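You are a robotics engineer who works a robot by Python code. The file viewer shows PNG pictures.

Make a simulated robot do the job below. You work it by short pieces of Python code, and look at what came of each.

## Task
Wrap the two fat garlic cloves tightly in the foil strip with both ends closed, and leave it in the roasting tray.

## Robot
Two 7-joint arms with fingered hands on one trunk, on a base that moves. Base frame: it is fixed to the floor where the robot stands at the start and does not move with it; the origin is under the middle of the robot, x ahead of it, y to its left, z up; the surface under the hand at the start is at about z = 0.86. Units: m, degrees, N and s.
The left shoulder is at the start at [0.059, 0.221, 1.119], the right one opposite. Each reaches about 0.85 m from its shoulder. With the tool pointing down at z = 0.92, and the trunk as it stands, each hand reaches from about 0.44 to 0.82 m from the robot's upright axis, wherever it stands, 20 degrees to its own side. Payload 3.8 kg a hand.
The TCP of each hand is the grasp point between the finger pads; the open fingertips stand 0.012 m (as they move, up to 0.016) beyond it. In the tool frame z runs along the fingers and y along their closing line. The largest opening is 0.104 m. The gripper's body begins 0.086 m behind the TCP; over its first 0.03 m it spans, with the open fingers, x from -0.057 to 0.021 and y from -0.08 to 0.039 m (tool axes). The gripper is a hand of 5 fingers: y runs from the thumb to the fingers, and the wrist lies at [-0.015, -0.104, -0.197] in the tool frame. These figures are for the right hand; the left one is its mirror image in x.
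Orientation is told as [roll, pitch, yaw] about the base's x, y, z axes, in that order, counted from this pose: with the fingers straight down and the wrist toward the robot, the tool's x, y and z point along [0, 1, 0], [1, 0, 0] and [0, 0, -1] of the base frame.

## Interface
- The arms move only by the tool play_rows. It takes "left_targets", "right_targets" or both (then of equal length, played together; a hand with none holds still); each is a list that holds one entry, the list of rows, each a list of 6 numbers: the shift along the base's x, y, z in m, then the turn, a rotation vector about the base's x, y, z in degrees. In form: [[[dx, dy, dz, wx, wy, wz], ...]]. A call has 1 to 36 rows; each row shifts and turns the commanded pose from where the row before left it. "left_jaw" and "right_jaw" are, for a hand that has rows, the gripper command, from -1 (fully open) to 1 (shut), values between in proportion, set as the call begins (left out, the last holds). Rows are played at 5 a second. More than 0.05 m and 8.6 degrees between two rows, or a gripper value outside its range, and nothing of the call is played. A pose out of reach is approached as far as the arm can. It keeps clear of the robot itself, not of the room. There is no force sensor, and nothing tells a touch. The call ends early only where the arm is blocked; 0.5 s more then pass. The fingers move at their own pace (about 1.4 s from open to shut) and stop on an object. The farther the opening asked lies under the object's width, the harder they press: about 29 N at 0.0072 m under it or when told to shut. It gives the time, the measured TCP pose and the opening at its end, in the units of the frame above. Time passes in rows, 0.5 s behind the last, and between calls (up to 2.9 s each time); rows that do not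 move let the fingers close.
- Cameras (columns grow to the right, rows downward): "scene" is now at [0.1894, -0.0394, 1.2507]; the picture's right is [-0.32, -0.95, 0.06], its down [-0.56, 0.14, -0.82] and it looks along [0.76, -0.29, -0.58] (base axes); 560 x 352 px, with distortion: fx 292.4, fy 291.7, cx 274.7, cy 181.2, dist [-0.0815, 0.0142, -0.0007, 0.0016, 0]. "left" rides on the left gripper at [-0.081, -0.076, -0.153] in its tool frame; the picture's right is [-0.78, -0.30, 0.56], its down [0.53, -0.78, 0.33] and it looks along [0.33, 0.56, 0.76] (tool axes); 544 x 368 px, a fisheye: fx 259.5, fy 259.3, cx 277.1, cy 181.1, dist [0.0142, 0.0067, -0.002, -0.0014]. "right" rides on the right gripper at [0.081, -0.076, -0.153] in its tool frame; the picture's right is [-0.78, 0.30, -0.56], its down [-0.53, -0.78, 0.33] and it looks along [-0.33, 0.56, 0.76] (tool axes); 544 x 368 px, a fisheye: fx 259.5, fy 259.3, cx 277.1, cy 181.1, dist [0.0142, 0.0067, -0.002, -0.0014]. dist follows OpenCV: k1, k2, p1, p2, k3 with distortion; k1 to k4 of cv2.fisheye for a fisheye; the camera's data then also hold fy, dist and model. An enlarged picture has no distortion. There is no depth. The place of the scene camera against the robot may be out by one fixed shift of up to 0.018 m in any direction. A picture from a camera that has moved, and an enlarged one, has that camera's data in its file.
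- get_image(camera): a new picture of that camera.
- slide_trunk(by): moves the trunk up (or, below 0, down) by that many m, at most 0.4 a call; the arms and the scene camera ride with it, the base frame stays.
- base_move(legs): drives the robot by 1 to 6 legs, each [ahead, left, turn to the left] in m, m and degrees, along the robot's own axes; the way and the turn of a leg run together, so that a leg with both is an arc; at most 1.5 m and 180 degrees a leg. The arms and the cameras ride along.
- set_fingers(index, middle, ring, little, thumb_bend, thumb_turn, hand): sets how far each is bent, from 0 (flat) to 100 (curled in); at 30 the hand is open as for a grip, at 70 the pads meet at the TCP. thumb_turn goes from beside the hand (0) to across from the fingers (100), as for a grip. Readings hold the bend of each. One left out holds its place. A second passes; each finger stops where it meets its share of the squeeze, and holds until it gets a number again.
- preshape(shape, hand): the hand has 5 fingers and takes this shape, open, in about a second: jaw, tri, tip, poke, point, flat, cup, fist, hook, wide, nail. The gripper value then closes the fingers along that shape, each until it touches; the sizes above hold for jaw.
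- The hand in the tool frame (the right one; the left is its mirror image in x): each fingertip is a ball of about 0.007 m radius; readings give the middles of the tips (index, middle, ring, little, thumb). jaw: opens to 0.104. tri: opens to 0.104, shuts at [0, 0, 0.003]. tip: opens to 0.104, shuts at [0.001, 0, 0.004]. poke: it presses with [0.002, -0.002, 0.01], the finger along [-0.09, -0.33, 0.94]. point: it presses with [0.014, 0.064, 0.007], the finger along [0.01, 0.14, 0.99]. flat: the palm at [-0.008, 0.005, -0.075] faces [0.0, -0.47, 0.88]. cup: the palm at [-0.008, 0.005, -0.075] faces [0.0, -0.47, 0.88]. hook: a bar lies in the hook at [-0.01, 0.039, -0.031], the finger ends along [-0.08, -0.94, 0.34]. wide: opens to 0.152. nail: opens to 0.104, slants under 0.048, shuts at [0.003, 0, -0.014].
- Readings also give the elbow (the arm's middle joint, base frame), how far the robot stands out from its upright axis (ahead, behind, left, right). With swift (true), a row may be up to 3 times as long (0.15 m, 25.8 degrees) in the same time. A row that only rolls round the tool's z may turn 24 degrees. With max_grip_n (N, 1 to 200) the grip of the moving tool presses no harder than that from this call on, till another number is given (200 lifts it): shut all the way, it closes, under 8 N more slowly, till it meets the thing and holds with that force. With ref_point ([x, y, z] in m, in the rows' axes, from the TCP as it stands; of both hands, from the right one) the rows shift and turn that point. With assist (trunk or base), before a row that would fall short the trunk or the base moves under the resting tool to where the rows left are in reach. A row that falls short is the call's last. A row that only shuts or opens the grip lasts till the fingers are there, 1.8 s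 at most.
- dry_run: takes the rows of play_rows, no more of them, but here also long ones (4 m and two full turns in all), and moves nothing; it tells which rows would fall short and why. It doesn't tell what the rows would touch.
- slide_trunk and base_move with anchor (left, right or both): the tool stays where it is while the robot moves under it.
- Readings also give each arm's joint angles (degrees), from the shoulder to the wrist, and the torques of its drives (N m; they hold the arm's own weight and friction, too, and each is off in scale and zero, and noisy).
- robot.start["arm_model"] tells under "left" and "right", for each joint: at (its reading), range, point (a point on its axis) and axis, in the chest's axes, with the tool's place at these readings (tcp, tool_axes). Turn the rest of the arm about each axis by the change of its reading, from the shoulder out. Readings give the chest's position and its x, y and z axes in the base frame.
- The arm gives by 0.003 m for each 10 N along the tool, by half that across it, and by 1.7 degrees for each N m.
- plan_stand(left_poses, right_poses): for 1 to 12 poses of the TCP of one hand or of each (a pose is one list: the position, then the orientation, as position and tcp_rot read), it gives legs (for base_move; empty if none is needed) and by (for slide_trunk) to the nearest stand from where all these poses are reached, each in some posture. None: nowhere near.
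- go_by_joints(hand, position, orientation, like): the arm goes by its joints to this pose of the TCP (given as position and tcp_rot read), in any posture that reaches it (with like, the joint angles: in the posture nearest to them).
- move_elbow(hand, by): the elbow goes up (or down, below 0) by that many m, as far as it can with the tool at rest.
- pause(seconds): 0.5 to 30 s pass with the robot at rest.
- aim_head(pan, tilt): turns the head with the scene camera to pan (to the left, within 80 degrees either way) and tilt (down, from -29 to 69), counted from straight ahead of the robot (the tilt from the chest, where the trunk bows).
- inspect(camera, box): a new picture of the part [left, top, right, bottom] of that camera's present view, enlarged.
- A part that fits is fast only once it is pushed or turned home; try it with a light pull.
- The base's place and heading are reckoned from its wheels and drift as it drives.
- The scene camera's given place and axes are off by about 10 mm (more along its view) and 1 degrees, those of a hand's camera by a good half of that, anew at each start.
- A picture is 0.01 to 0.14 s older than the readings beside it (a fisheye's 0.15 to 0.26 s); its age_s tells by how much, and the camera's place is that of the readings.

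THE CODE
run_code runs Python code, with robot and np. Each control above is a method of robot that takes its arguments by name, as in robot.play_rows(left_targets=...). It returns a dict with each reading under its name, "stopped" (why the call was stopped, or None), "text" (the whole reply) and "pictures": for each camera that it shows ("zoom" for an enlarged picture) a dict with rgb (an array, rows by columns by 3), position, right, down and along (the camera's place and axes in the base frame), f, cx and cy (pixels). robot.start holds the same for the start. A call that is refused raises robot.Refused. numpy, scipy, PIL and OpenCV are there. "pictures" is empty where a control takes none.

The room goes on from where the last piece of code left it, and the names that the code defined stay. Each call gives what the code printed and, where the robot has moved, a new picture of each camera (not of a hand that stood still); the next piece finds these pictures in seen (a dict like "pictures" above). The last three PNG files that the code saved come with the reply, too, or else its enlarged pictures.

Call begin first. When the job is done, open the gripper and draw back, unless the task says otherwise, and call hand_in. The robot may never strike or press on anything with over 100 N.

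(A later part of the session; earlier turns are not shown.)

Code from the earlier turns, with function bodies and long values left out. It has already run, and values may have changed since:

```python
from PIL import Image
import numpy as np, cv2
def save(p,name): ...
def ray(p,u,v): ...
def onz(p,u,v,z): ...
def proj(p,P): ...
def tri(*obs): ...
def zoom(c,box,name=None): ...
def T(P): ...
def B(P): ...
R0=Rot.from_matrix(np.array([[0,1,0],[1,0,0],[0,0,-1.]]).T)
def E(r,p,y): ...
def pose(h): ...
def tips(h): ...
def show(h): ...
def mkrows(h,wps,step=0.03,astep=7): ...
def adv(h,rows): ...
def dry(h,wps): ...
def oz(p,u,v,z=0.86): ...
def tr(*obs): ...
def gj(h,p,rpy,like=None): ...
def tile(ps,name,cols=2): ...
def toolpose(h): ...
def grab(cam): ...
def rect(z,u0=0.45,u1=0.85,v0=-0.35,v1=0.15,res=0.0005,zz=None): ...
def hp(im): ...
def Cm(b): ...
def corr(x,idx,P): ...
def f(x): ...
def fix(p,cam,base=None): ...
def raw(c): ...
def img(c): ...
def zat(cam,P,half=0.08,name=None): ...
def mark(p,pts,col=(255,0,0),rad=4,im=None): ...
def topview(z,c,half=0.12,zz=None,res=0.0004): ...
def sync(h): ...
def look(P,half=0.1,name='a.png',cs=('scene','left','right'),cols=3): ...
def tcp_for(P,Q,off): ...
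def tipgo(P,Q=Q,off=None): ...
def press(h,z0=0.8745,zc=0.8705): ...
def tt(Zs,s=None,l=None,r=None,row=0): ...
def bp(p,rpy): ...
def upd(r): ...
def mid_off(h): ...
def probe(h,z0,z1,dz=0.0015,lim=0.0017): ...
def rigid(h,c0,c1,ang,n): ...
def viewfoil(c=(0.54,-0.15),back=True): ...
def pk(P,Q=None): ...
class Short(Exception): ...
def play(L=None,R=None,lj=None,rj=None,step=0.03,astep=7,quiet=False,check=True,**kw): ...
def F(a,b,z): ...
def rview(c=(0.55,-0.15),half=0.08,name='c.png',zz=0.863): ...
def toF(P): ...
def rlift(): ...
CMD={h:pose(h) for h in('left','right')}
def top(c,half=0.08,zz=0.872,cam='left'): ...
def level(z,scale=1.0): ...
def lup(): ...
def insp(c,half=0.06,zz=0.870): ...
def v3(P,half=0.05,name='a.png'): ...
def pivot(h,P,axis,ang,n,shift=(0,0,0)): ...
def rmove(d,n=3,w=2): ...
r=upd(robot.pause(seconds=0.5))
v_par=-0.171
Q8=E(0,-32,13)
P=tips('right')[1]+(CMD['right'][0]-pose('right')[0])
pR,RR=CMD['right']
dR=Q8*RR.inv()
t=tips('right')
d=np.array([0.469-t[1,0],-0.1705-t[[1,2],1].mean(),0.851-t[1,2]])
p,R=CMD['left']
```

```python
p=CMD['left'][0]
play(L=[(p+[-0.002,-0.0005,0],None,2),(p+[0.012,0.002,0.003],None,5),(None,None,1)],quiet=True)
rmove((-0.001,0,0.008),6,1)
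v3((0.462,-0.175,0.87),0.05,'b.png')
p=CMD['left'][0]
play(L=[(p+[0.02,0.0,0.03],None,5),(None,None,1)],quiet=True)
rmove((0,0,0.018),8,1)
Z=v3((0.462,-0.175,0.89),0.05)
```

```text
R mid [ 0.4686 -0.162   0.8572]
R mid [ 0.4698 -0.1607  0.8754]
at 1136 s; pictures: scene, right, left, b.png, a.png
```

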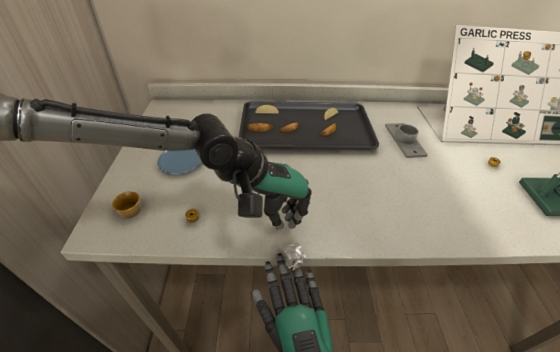

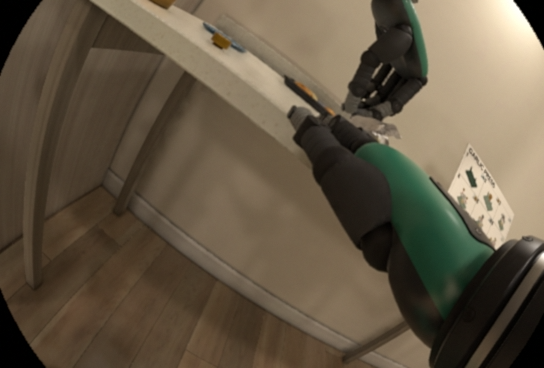

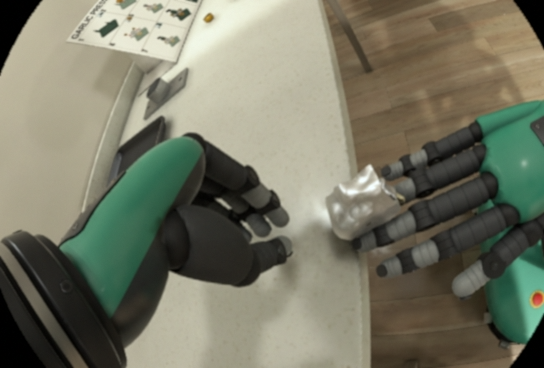

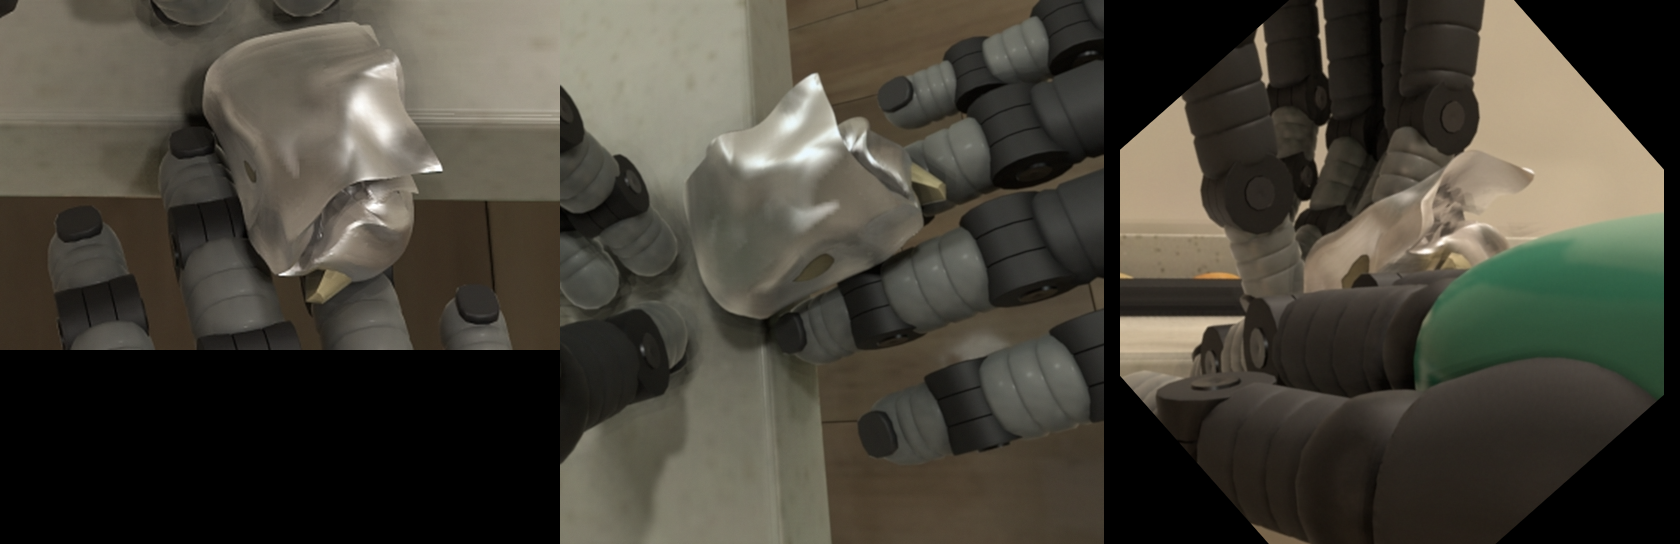

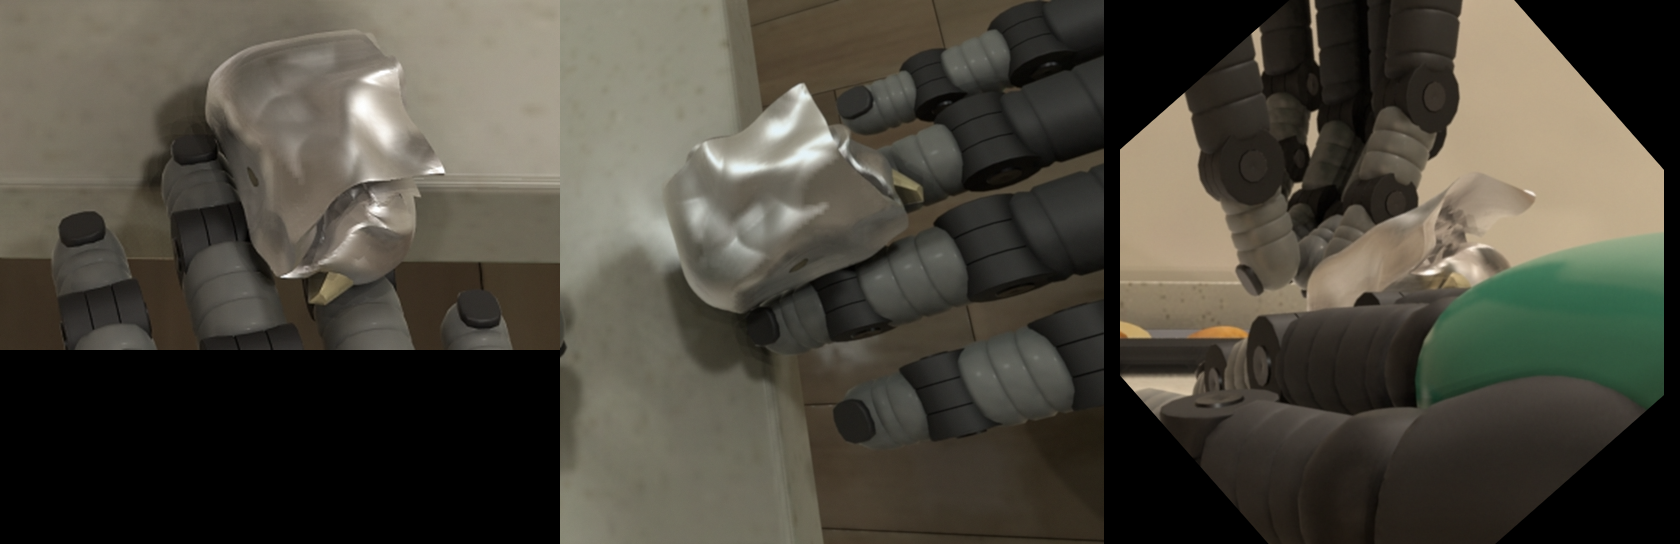

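```python
Q9=E(0,-37,13)
play(L=[((0.57,-0.175,0.925),(0,0,-66),8),(None,None,1)],quiet=True)
off=(pose('right')[1]*R0).inv().apply(tips('right')[1]-pose('right')[0])
play(R=[(tcp_for((0.475,-0.161,0.895),Q9,off),Q9,10),(tcp_for((0.515,-0.161,0.912),Q9,off),Q9,14),(None,None,2)],quiet=True)
print(np.round(tips('right'),4)); print(np.round(tips('left')[[0,4]],4))
Z=v3((0.51,-0.175,0.925),0.05)
```

```text
[[ 0.4972 -0.1402  0.9092]
 [ 0.5132 -0.1614  0.9117]
 [ 0.5088 -0.1839  0.91  ]
 [ 0.489  -0.2102  0.9028]
 [ 0.4464 -0.1245  0.9038]]
[[ 0.5695 -0.1817  0.9217]
 [ 0.5671 -0.1616  0.922 ]]
at 1144 s; pictures: scene, right, left, a.png
```

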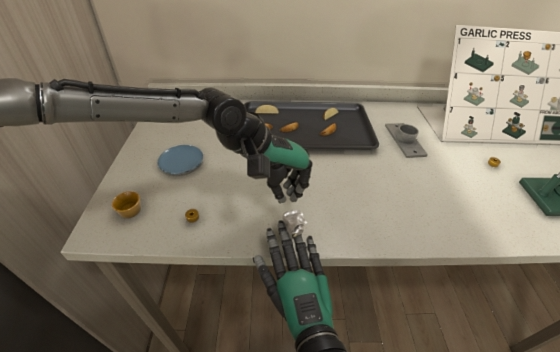

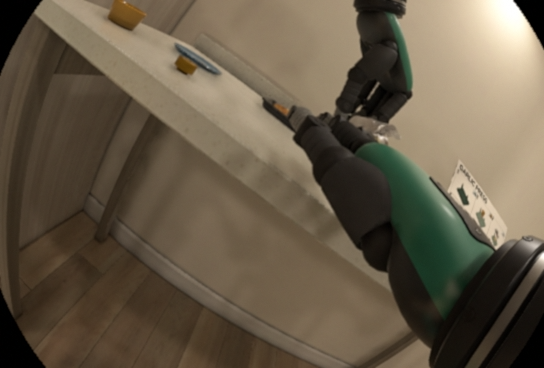

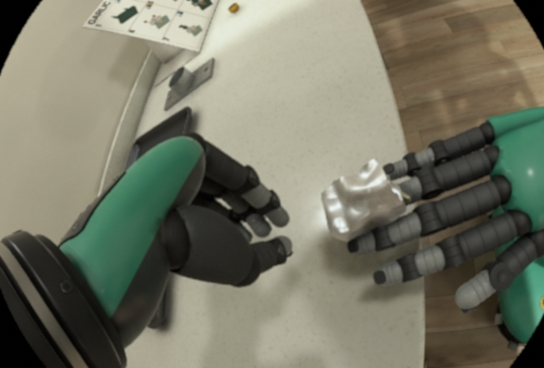

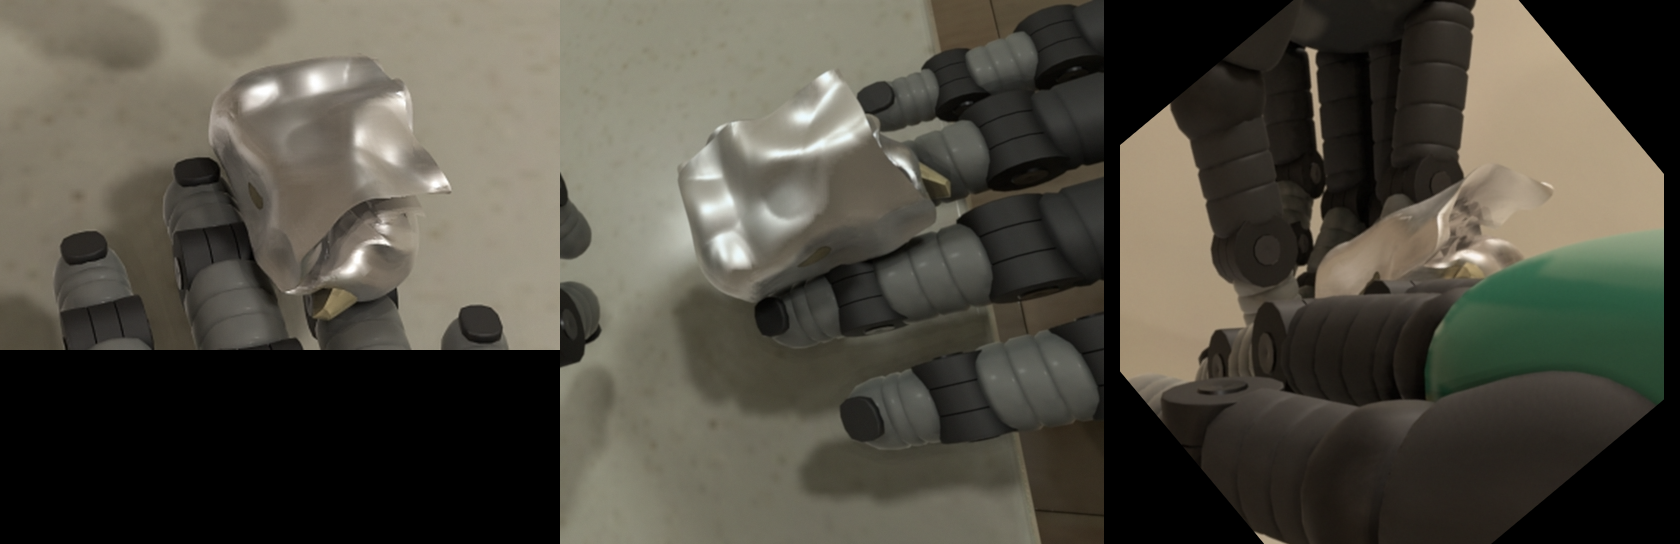

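```python
r=upd(robot.pause(0.5))
for h in('left','right'):
    show(h)
print(r['text'][:2500])
import inspect as _i
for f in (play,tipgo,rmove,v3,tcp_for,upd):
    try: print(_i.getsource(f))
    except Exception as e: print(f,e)
v3(np.array([0.525,-0.17,0.925]),0.06,'a.png')
```

```text
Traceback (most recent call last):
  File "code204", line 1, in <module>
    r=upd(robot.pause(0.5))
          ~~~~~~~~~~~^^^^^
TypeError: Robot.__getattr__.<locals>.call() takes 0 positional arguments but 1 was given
at 1144 s; pictures: none, as the robot has not moved
```

```python
r=upd(robot.pause(seconds=0.5))
for h in('left','right'):
    show(h)
print(r['text'][:2500] if r else None)
import inspect as _i
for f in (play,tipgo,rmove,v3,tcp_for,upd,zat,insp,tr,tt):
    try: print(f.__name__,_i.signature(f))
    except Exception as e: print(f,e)
v3(np.array([0.525,-0.17,0.925]),0.06,'a.png')
```

```text
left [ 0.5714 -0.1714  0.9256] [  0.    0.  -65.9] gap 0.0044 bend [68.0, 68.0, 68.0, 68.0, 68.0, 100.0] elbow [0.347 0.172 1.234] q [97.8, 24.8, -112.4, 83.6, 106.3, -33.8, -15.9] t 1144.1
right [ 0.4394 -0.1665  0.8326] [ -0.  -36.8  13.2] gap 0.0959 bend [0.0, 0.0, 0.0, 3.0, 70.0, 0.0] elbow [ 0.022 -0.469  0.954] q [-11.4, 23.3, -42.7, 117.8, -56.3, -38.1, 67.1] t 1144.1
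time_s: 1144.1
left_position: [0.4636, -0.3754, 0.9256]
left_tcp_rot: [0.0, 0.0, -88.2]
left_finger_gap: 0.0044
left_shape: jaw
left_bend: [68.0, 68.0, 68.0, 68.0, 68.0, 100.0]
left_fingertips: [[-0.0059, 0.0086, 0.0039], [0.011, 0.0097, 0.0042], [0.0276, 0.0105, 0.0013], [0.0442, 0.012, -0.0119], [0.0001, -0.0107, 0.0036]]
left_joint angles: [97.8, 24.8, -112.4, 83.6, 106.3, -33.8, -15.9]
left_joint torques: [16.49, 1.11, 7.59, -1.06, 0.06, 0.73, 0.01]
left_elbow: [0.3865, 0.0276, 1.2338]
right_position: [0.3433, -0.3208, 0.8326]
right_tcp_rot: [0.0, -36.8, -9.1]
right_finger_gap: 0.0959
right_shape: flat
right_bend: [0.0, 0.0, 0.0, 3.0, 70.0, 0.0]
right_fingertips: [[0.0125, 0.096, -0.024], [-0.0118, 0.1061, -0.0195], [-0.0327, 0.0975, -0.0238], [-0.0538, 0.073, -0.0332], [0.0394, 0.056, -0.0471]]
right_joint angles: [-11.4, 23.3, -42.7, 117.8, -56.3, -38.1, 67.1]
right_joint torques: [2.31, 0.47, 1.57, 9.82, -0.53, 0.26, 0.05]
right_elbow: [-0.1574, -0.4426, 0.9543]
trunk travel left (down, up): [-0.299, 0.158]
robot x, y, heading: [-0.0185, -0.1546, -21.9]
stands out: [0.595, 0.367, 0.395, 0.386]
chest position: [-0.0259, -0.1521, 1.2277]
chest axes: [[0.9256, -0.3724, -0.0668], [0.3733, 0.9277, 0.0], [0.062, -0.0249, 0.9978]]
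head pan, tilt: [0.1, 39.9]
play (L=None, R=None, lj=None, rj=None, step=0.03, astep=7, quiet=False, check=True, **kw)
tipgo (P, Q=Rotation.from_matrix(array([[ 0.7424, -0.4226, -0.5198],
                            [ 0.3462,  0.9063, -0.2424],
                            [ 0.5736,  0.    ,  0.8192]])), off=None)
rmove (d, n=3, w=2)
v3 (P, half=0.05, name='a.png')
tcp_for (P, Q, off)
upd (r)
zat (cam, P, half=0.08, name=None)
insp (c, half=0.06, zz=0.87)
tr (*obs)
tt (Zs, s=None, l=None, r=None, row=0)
at 1144 s; pictures: scene, a.png
```

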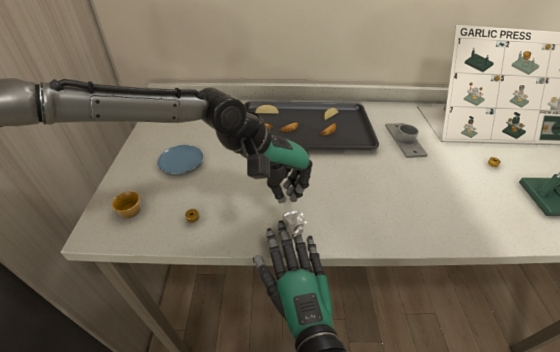

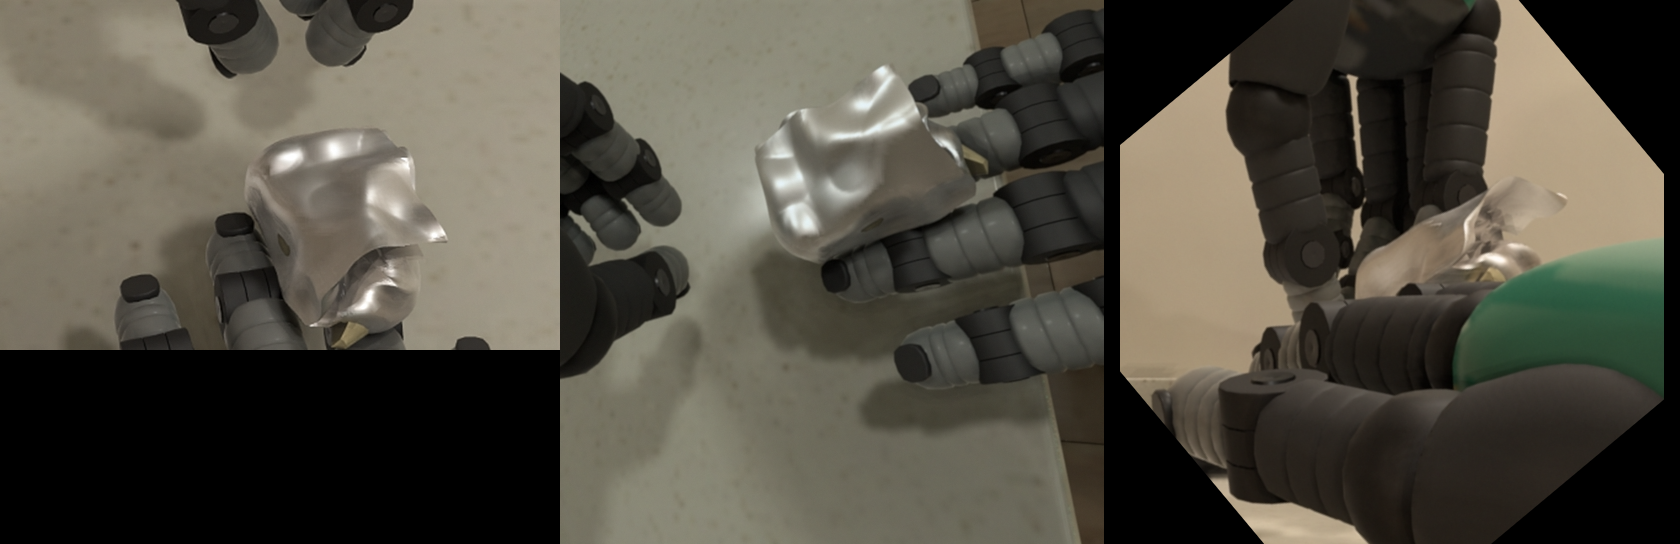

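```python
pl,ql=CMD['left']; pr,qr=CMD['right']
print(pl,pr)
play(L=[(pl+np.array([-0.004,-0.004,0.013]),None,8),(None,None,1)],R=[(pr+np.array([0,0,0.013]),None,8),(None,None,1)])
r=upd(robot.base_move(legs=[[0.04,-0.04,0]]))
CMD={h:pose(h) for h in('left','right')}
for h in('left','right'): show(h)
print(r['stopped'],r['robot x, y, heading'] if 'robot x, y, heading' in r else r.keys())
print(tips('right'),tips('left'))
P=tips('right')[1]+np.array([0.005,-0.012,0.015])
v3(P,0.06,'a.png')
```

```text
[ 0.57  -0.175  0.925] [ 0.4412 -0.1659  0.8326]
left [ 0.5665 -0.1772  0.9389] [  0.    0.  -65.9] gap 0.0044 bend [68.0, 68.0, 68.0, 68.0, 68.0, 100.0] elbow [0.345 0.173 1.242] q [99.5, 24.9, -112.1, 85.3, 105.7, -34.6, -13.6] t 1146.2
   err [0.0005 0.0018 0.0009] [-0.   0.   0.1]
right [ 0.4394 -0.1671  0.8449] [ -0.  -36.8  13.2] gap 0.0959 bend [0.0, 0.0, 0.0, 2.0, 70.0, 0.0] elbow [ 0.029 -0.471  0.953] q [-10.7, 24.3, -43.3, 120.2, -53.8, -40.0, 65.0] t 1146.2
   err [-0.0019 -0.0012 -0.0007] [-0.   0.2  0.2]
left [ 0.6067 -0.2188  0.9387] [  0.    0.  -65.9] gap 0.0044 bend [68.0, 68.0, 68.0, 68.0, 68.0, 100.0] elbow [0.385 0.128 1.239] q [99.4, 24.9, -112.1, 85.3, 105.7, -34.6, -13.6] t 1148.9
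right [ 0.4793 -0.2089  0.8465] [ -0.  -36.8  13.2] gap 0.0959 bend [0.0, 0.0, 0.0, 3.0, 70.0, 0.0] elbow [ 0.067 -0.514  0.952] q [-10.7, 24.3, -43.3, 120.2, -53.9, -40.0, 65.0] t 1148.9
None [0.0057, -0.2087, -21.6]
[[ 0.5373 -0.1825  0.9232]
 [ 0.5534 -0.2037  0.9257]
 [ 0.5489 -0.2262  0.924 ]
 [ 0.5291 -0.2527  0.9171]
 [ 0.4865 -0.1668  0.9178]] [[ 0.6048 -0.229   0.9348]
 [ 0.6207 -0.2231  0.9345]
 [ 0.6362 -0.2171  0.9374]
 [ 0.6519 -0.2117  0.9506]
 [ 0.6024 -0.2089  0.9351]]
at 1149 s; pictures: scene, right, left, a.png
```

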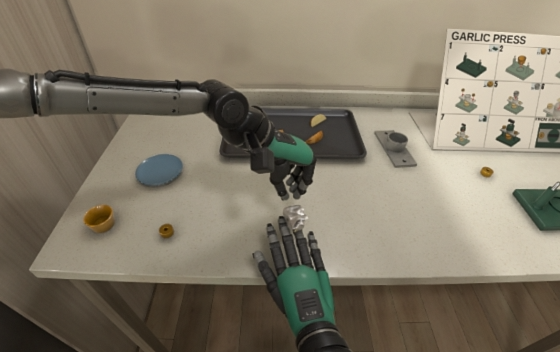

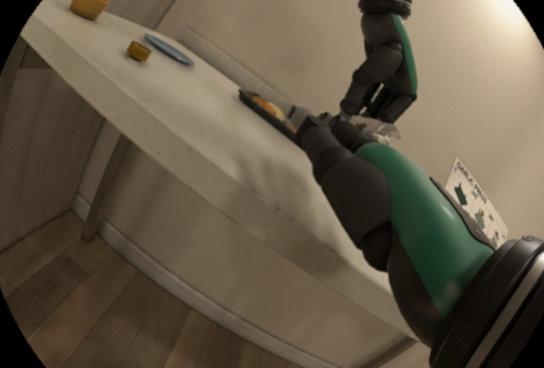

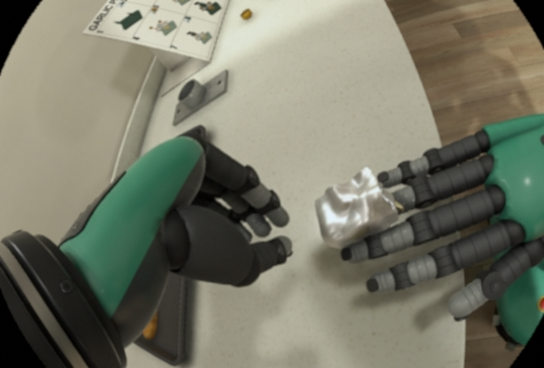

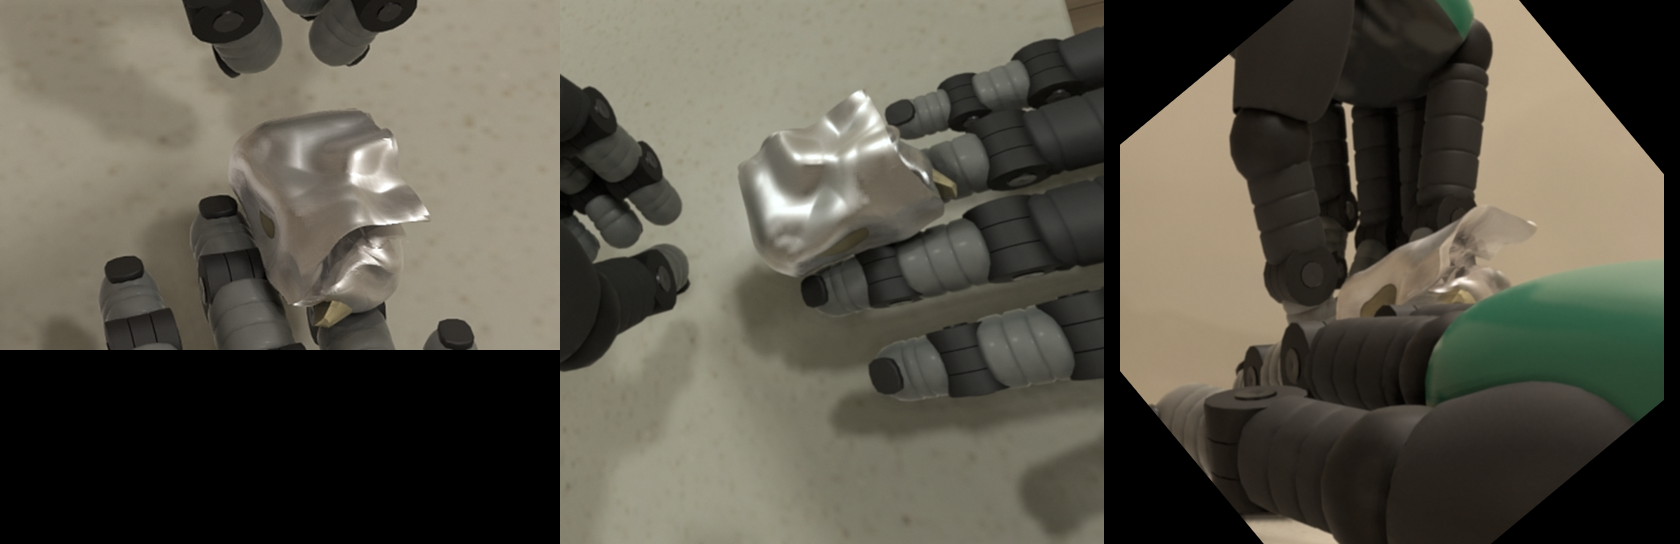

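```python
print(T(np.array(seen['right']['position'])))
p,q=pose('right')
def toolpt(h,x):
    p,q=pose(h); return p+q.apply(M0@np.array(x)) if 'M0' in globals() else None
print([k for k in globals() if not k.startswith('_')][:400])
print(q.as_matrix(), off)
```

```text
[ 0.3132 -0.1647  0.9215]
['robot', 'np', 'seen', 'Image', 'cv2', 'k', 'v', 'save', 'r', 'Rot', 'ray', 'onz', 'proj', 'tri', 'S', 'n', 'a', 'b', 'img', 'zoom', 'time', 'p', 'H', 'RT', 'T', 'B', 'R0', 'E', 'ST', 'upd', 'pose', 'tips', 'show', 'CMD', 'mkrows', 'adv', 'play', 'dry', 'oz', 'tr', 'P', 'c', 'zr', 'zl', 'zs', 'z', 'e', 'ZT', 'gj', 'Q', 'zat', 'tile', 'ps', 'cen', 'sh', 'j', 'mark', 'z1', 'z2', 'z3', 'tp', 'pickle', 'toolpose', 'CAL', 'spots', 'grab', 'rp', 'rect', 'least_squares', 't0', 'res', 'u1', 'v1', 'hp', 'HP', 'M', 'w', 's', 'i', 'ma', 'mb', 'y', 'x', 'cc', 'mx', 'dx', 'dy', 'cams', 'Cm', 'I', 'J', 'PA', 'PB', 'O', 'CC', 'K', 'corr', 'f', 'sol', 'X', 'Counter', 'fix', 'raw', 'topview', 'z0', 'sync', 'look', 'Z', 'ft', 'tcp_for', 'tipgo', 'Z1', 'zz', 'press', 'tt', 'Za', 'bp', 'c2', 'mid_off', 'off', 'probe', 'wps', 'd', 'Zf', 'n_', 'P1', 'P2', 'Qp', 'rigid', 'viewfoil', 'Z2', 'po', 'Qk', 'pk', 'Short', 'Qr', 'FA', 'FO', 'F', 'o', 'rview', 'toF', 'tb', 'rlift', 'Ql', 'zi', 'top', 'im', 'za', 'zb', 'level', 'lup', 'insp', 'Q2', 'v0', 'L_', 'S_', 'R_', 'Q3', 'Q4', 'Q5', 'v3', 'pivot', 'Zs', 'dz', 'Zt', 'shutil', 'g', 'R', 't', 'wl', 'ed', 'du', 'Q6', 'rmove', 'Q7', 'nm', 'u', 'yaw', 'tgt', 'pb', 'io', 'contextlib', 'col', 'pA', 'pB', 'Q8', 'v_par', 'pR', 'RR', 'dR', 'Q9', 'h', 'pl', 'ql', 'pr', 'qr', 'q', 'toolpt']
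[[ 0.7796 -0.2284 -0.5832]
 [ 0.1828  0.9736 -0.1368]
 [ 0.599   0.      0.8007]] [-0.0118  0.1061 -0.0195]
at 1149 s; pictures: none, as the robot has not moved
```

```python
pl,ql=CMD['left']; pr,qr=CMD['right']
play(L=[(pl+np.array([0,0,0.008]),None,5)],R=[(pr+np.array([0,0,0.008]),None,5)],quiet=True)
r=upd(robot.base_move(legs=[[0.12,-0.13,0]]))
CMD={h:pose(h) for h in('left','right')}
for h in('left','right'): show(h)
print(r['stopped'],r['robot x, y, heading'])
print(tips('right'),tips('left'))
P=tips('right')[1]+np.array([0.005,-0.012,0.015])
v3(P,0.06,'a.png')
```

```text
left [ 0.7285 -0.3521  0.9472] [  0.    0.  -65.9] gap 0.0044 bend [68.0, 68.0, 68.0, 68.0, 68.0, 100.0] elbow [ 0.511 -0.001  1.244] q [100.1, 25.2, -111.6, 85.6, 105.9, -35.4, -13.4] t 1157.0
right [ 0.6023 -0.3413  0.8533] [  0.2 -36.9  13.1] gap 0.0959 bend [0.0, 0.0, 0.0, 3.0, 70.0, 0.0] elbow [ 0.189 -0.648  0.956] q [-10.6, 24.7, -43.3, 121.7, -52.4, -40.9, 63.5] t 1157.0
None [0.0739, -0.3778, -21.8]
[[ 0.6601 -0.3151  0.9302]
 [ 0.6762 -0.3363  0.9326]
 [ 0.6718 -0.3588  0.9308]
 [ 0.6525 -0.3852  0.9231]
 [ 0.6094 -0.2994  0.9247]] [[ 0.7266 -0.3624  0.9433]
 [ 0.7425 -0.3565  0.943 ]
 [ 0.758  -0.3504  0.9459]
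 [ 0.7737 -0.345   0.9591]
 [ 0.7242 -0.3423  0.9436]]
at 1157 s; pictures: scene, right, left, a.png
```

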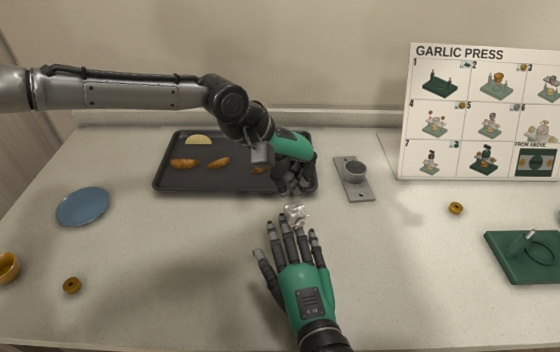

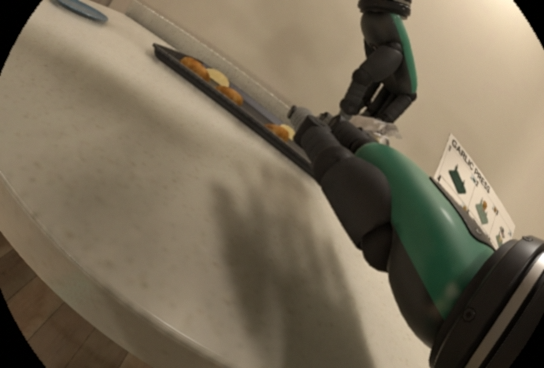

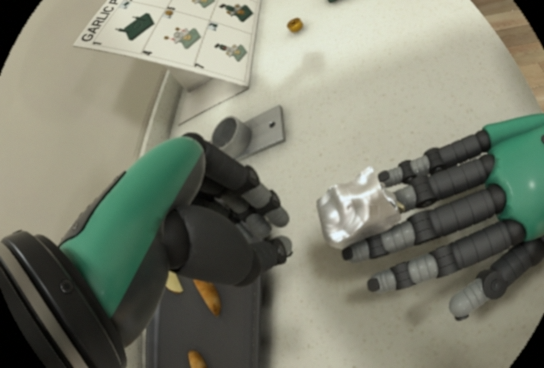

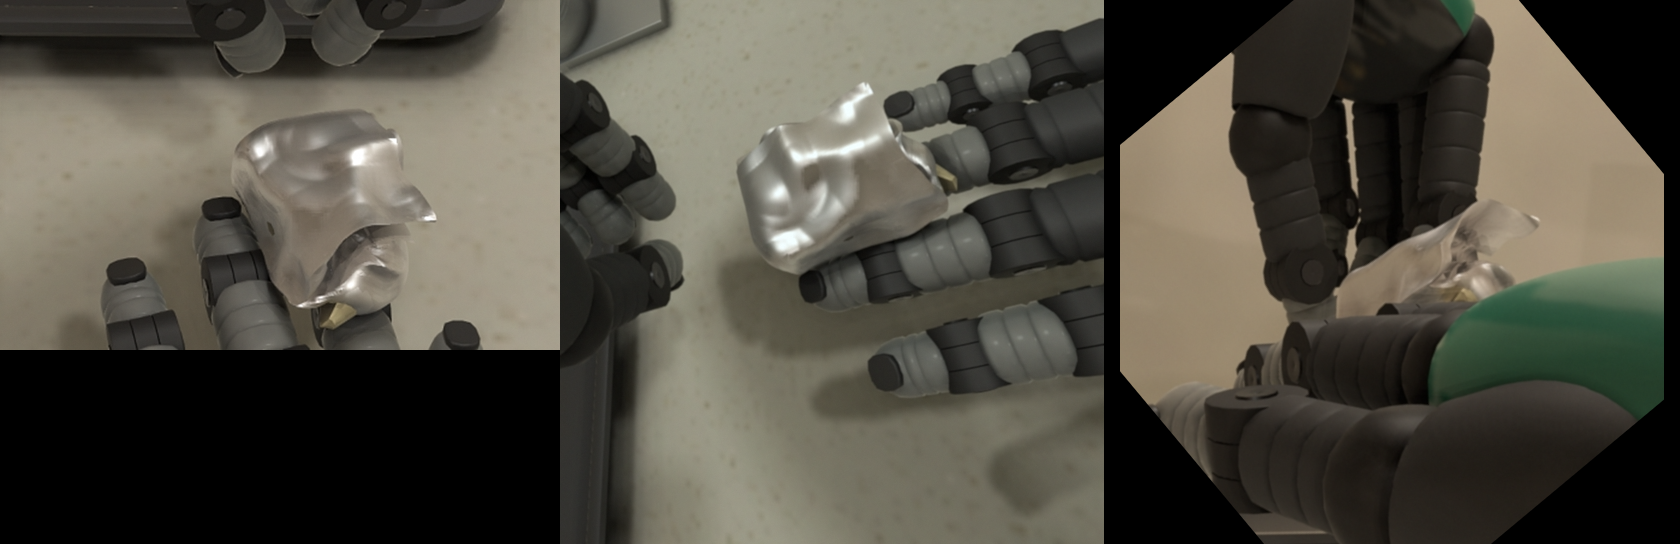

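```python
import inspect as _i
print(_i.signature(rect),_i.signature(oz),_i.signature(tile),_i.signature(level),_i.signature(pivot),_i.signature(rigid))
Zs=zat('scene',np.array([0.87,-0.30,0.87]),0.16)
Zl=zat('left',np.array([0.83,-0.30,0.87]),0.12)
print(type(Zs))
Image.fromarray(Zs['rgb']).save('s.png');Image.fromarray(Zl['rgb']).save('l.png')
print(Zs['rgb'].shape,Zl['rgb'].shape)
```

```text
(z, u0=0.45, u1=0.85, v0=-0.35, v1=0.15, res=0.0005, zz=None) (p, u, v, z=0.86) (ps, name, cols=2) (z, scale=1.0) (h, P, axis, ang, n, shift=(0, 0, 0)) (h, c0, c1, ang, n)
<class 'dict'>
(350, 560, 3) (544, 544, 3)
at 1157 s; pictures: s.png, l.png
```

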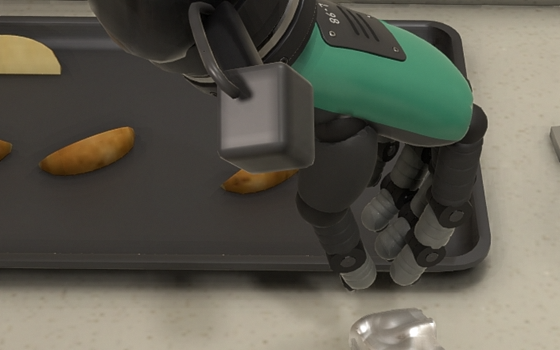

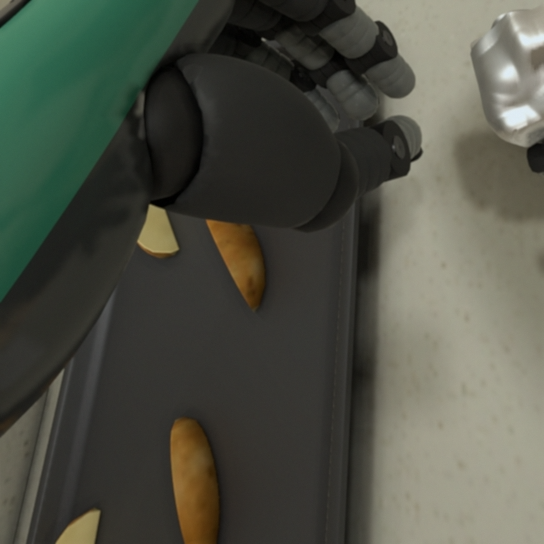

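```python
print('scene rim near',oz(Zs,100,268,0.878),oz(Zs,300,270,0.878),'right',oz(Zs,490,235,0.878),oz(Zs,470,80,0.878),'far',oz(Zs,300,20,0.878))
print('scene wedge3',oz(Zs,222,187,0.872),'wedge2',oz(Zs,40,165,0.872),oz(Zs,133,135,0.872))
print('left rim',oz(Zl,357,250,0.878),oz(Zl,346,500,0.878),'wedge3 tip',oz(Zl,256,309,0.872),'wedge2',oz(Zl,186,420,0.872))
```

```text
scene rim near [ 0.7868 -0.2075  0.878 ] [ 0.7885 -0.313   0.878 ] right [ 0.8179 -0.4157  0.878 ] [ 0.9563 -0.4148  0.878 ] far [ 1.0183 -0.3059  0.878 ]
scene wedge3 [ 0.8585 -0.266   0.872 ] wedge2 [ 0.8741 -0.1583  0.872 ] [ 0.903  -0.2089  0.872 ]
left rim [ 0.7899 -0.3013  0.878 ] [ 0.7883 -0.2089  0.878 ] wedge3 tip [ 0.8589 -0.2679  0.872 ] wedge2 [ 0.9017 -0.211   0.872 ]
at 1157 s; pictures: none, as the robot has not moved
```

```python
Q9=E(0,-37,13)
P0=tips('right')[1]; print(P0, CMD['right'][0]+0)
def tp_(P,pitch,yaw=13): 
    Q=E(0,pitch,yaw); return (tcp_for(np.array(P),Q,off),Q)
print(tp_(P0,-37))
w=[tp_((0.78,-0.338,0.925),-37),tp_((0.875,-0.340,0.915),-37),tp_((0.875,-0.340,0.896),-28),tp_((0.875,-0.340,0.876),-14),tp_((0.83,-0.340,0.89),-14)]
print(dry('right',w))
for u_,z_,yaw in [(0.86,0.97,-66),(0.86,0.97,-50),(0.86,0.885,-50),(0.90,0.885,-50),(0.88,0.885,-66)]:
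    print(u_,z_,yaw,dry('left',[(np.array([0.78,-0.35,0.97]),E(0,0,yaw)),(np.array([u_,-0.35,0.97]),None),(np.array([u_,-0.35,z_]),None)]))
```

```text
[ 0.6762 -0.3363  0.9326] [ 0.6023 -0.3413  0.8533]
(array([ 0.6024, -0.3412,  0.8531]), Rotation.from_matrix(array([[ 0.7782, -0.225 , -0.5864],
                            [ 0.1797,  0.9744, -0.1354],
                            [ 0.6018,  0.    ,  0.7986]])))
every row is in reach
right fingertips at the last pose, as now bent (base frame): [[0.632, -0.605, 0.893], [0.639, -0.629, 0.891], [0.626, -0.649, 0.893], [0.597, -0.666, 0.896], [0.593, -0.57, 0.905]]
{'stopped': None, 'text': 'every row is in reach\nright fingertips at the last pose, as now bent (base frame): [[0.632, -0.605, 0.893], [0.639, -0.629, 0.891], [0.626, -0.649, 0.893], [0.597, -0.666, 0.896], [0.593, -0.57, 0.905]]', 'every row is in reach': '', 'right fingertips at the last pose, as now bent (base frame)': [[0.632, -0.605, 0.893], [0.639, -0.629, 0.891], [0.626, -0.649, 0.893], [0.597, -0.666, 0.896], [0.593, -0.57, 0.905]], 'pictures': {}}
every row is in reach
left fingertips at the last pose, as now bent (base frame): [[0.658, -0.659, 0.966], [0.675, -0.66, 0.966], [0.692, -0.659, 0.969], [0.707, -0.661, 0.982], [0.663, -0.639, 0.967]]
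0.86 0.97 -66 {'stopped': None, 'text': 'every row is in reach\nleft fingertips at the last pose, as now bent (base frame): [[0.658, -0.659, 0.966], [0.675, -0.66, 0.966], [0.692, -0.659, 0.969], [0.707, -0.661, 0.982], [0.663, -0.639, 0.967]]', 'every row is in reach': '', 'left fingertips at the last pose, as now bent (base frame)': [[0.658, -0.659, 0.966], [0.675, -0.66, 0.966], [0.692, -0.659, 0.969], [0.707, -0.661, 0.982], [0.663, -0.639, 0.967]], 'pictures': {}}
every row is in reach
left fingertips at the last pose, as now bent (base frame): [[0.661, -0.66, 0.966], [0.677, -0.656, 0.966], [0.694, -0.651, 0.969], [0.708, -0.648, 0.982], [0.66, -0.64, 0.967]]
0.86 0.97 -50 {'stopped': None, 'text': 'every row is in reach\nleft fingertips at the last pose, as now bent (base frame): [[0.661, -0.66, 0.966], [0.677, -0.656, 0.966], [0.694, -0.651, 0.969], [0.708, -0.648, 0.982], [0.66, -0.64, 0.967]]', 'every row is in reach': '', 'left fingertips at the last pose, as now bent (base frame)': [[0.661, -0.66, 0.966], [0.677, -0.656, 0.966], [0.694, -0.651, 0.969], [0.708, -0.648, 0.982], [0.66, -0.64, 0.967]], 'pictures': {}}
every row is in reach
left fingertips at the last pose, as now bent (base frame): [[0.661, -0.66, 0.881], [0.677, -0.656, 0.881], [0.694, -0.651, 0.884], [0.708, -0.648, 0.897], [0.66, -0.64, 0.882]]
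0.86 0.885 -50 {'stopped': None, 'text': 'every row is in reach\nleft fingertips at the last pose, as now bent (base frame): [[0.661, -0.66, 0.881], [0.677, -0.656, 0.881], [0.694, -0.651, 0.884], [0.708, -0.648, 0.897], [0.66, -0.64, 0.882]]', 'every row is in reach': '', 'left fingertips at the last pose, as now bent (base frame)': [[0.661, -0.66, 0.881], [0.677, -0.656, 0.881], [0.694, -0.651, 0.884], [0.708, -0.648, 0.897], [0.66, -0.64, 0.882]], 'pictures': {}}
left hand would fall short: row 2, 3 (row 2: the arm is stretched; short by 0.01 m and 0.0 degrees; the last pose is in reach with the trunk moved by -0.05 m; with assist the robot looks for a place from which the rows are in reach)
left fingertips at the last pose, as now bent (base frame): [[0.698, -0.675, 0.881], [0.714, -0.671, 0.881], [0.731, -0.666, 0.884], [0.745, -0.664, 0.897], [0.697, -0.655, 0.882]]
0.9 0.885 -50 {'stopped': None, 'text': 'left hand would fall short: row 2, 3 (row 2: the arm is stretched; short by 0.01 m and 0.0 degrees; the last pose is in reach with the trunk moved by -0.05 m; with assist the robot looks for a place from which the rows are in reach)\nleft fingertips at the last pose, as now bent (base frame): [[0.698, -0.675, 0.881], [0.714, -0.671, 0.881], [0.731, -0.666, 0.884], [0.745, -0.664, 0.897], [0.697, -0.655, 0.882]]', 'left hand would fall short': 'row 2, 3 (row 2: the arm is stretched; short by 0.01 m and 0.0 degrees; the last pose is in reach with the trunk moved by -0.05 m; with assist the robot looks for a place from which the rows are in reach)', 'left fingertips at the last pose, as now bent (base frame)': [[0.698, -0.675, 0.881], [0.714, -0.671, 0.881], [0.731, -0.666, 0.884], [0.745, -0.664, 0.897], [0.697, -0.655, 0.882]], 'pictures': {}}
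left hand would fall short: row 2, 3 (row 2: the arm is stretched; short by 0.015 m and 0.0 degrees; the last pose is in reach with the trunk moved by -0.2 m; with assist the robot looks for a place from which the rows are in reach)
left fingertips at the last pose, as now bent (base frame): [[0.677, -0.667, 0.881], [0.694, -0.667, 0.881], [0.711, -0.667, 0.884], [0.726, -0.668, 0.897], [0.682, -0.647, 0.882]]
0.88 0.885 -66 {'stopped': None, 'text': 'left hand would fall short: row 2, 3 (row 2: the arm is stretched; short by 0.015 m and 0.0 degrees; the last pose is in reach with the trunk moved by -0.2 m; with assist the robot looks for a place from which the rows are in reach)\nleft fingertips at the last pose, as now bent (base frame): [[0.677, -0.667, 0.881], [0.694, -0.667, 0.881], [0.711, -0.667, 0.884], [0.726, -0.668, 0.897], [0.682, -0.647, 0.882]]', 'left hand would fall short': 'row 2, 3 (row 2: the arm is stretched; short by 0.015 m and 0.0 degrees; the last pose is in reach with the trunk moved by -0.2 m; with assist the robot looks for a place from which the rows are in reach)', 'left fingertips at the last pose, as now bent (base frame)': [[0.677, -0.667, 0.881], [0.694, -0.667, 0.881], [0.711, -0.667, 0.884], [0.726, -0.668, 0.897], [0.682, -0.647, 0.882]], 'pictures': {}}
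at 1157 s; pictures: scene
```

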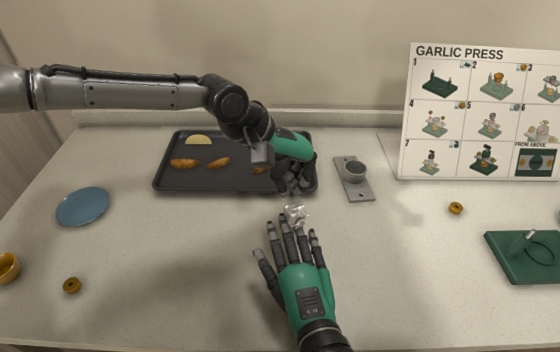

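```python
play(L=[(np.array([0.76,-0.352,0.985]),None,5)],quiet=True)
play(L=[(np.array([0.865,-0.335,0.99]),E(0,0,-55),20),(None,None,1)],R=[tp_((0.70,-0.337,0.931),-37)+(5,),tp_((0.85,-0.340,0.925),-37)+(15,),(None,None,1)])
print(tips('right'))
P=tips('right')[1]+np.array([0.0,-0.012,0.005])
v3(P,0.08,'a.png')
```

```text
left [ 0.867  -0.3341  0.9886] [ -0.5   0.2 -54.8] gap 0.0044 bend [68.0, 68.0, 68.0, 68.0, 68.0, 100.0] elbow [ 0.528 -0.09   1.221] q [93.9, 7.4, -100.3, 40.0, 116.0, -50.4, -30.3] t 1163.0
   err [ 0.002   0.0009 -0.0014] [-0.1  0.5  0.2]
right [ 0.7751 -0.3454  0.8475] [  0.1 -36.9  13. ] gap 0.0959 bend [0.0, 0.0, 0.0, 2.0, 70.0, 0.0] elbow [ 0.324 -0.607  0.951] q [17.1, 16.7, -40.7, 93.7, -32.6, -32.9, 57.1] t 1163.0
   err [-0.0011 -0.0005  0.0019] [0.1 0.1 0.1]
[[ 0.8331 -0.3192  0.9244]
 [ 0.8491 -0.3405  0.9268]
 [ 0.8446 -0.363   0.925 ]
 [ 0.8268 -0.3887  0.9181]
 [ 0.7823 -0.3034  0.9188]]
at 1163 s; pictures: scene, right, left, a.png
```

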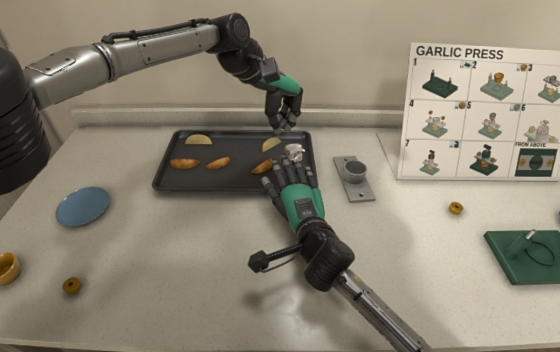

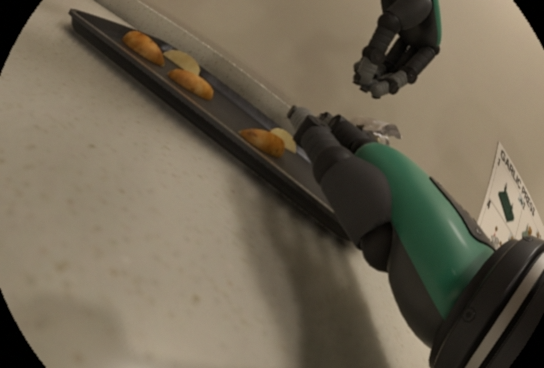

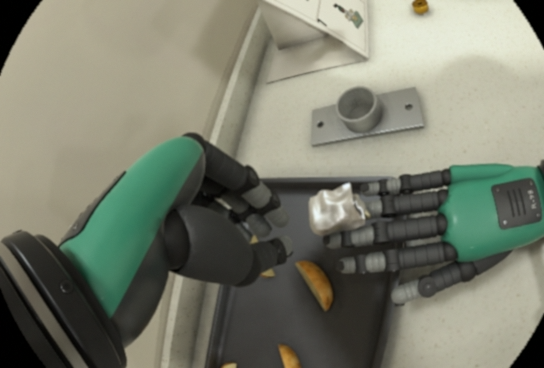

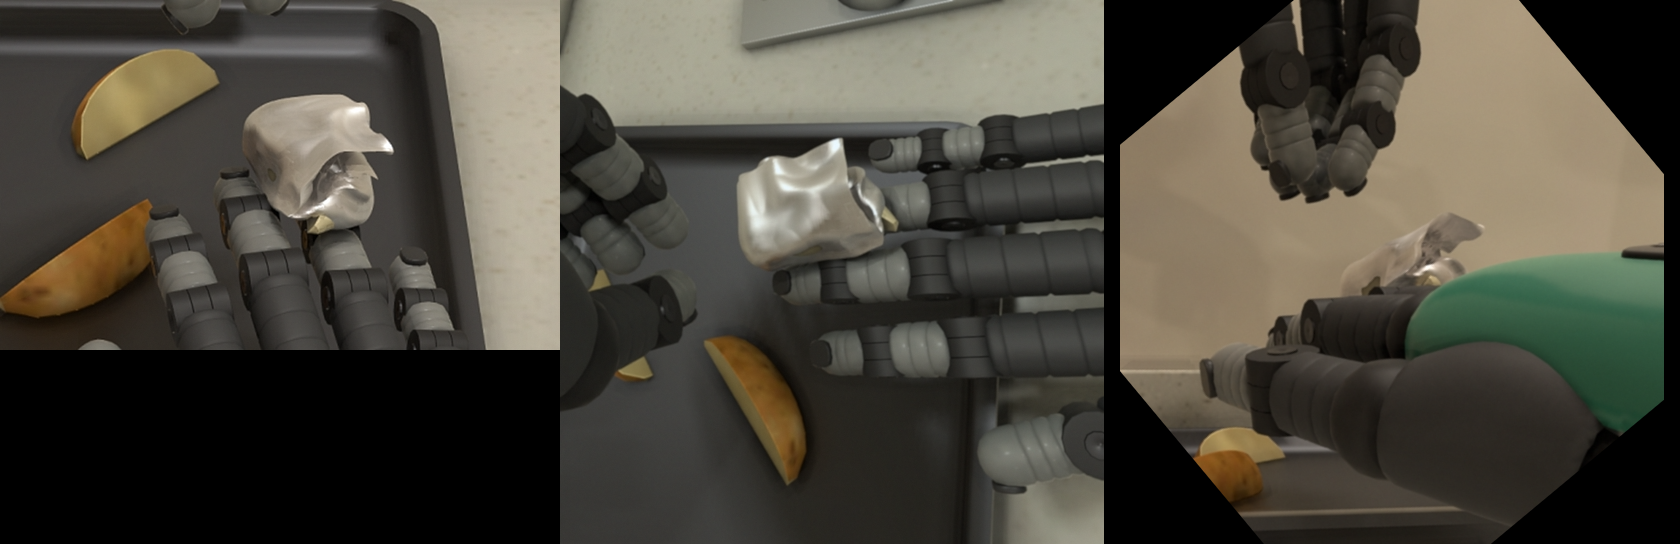

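```python
play(R=[tp_((0.868,-0.341,0.914),-37)+(6,),tp_((0.868,-0.341,0.897),-28)+(10,),(None,None,1)])
print(tips('right'))
P=tips('right')[1]+np.array([-0.01,-0.012,0.005])
v3(P,0.07,'a.png')
```

```text
right [ 0.7837 -0.3478  0.8296] [  0.2 -28.   13. ] gap 0.0959 bend [0.0, 0.0, 0.0, 5.0, 70.0, 0.0] elbow [ 0.353 -0.613  0.965] q [23.7, 18.0, -44.1, 90.5, -17.3, -39.4, 49.7] t 1166.8
   err [ 0.0007  0.0007 -0.0004] [0.2 0.  0.1]
[[ 0.8525 -0.3192  0.8959]
 [ 0.8687 -0.3404  0.8966]
 [ 0.8641 -0.3629  0.8963]
 [ 0.843  -0.3903  0.8914]
 [ 0.8014 -0.3035  0.8976]]
at 1167 s; pictures: scene, right, a.png
```

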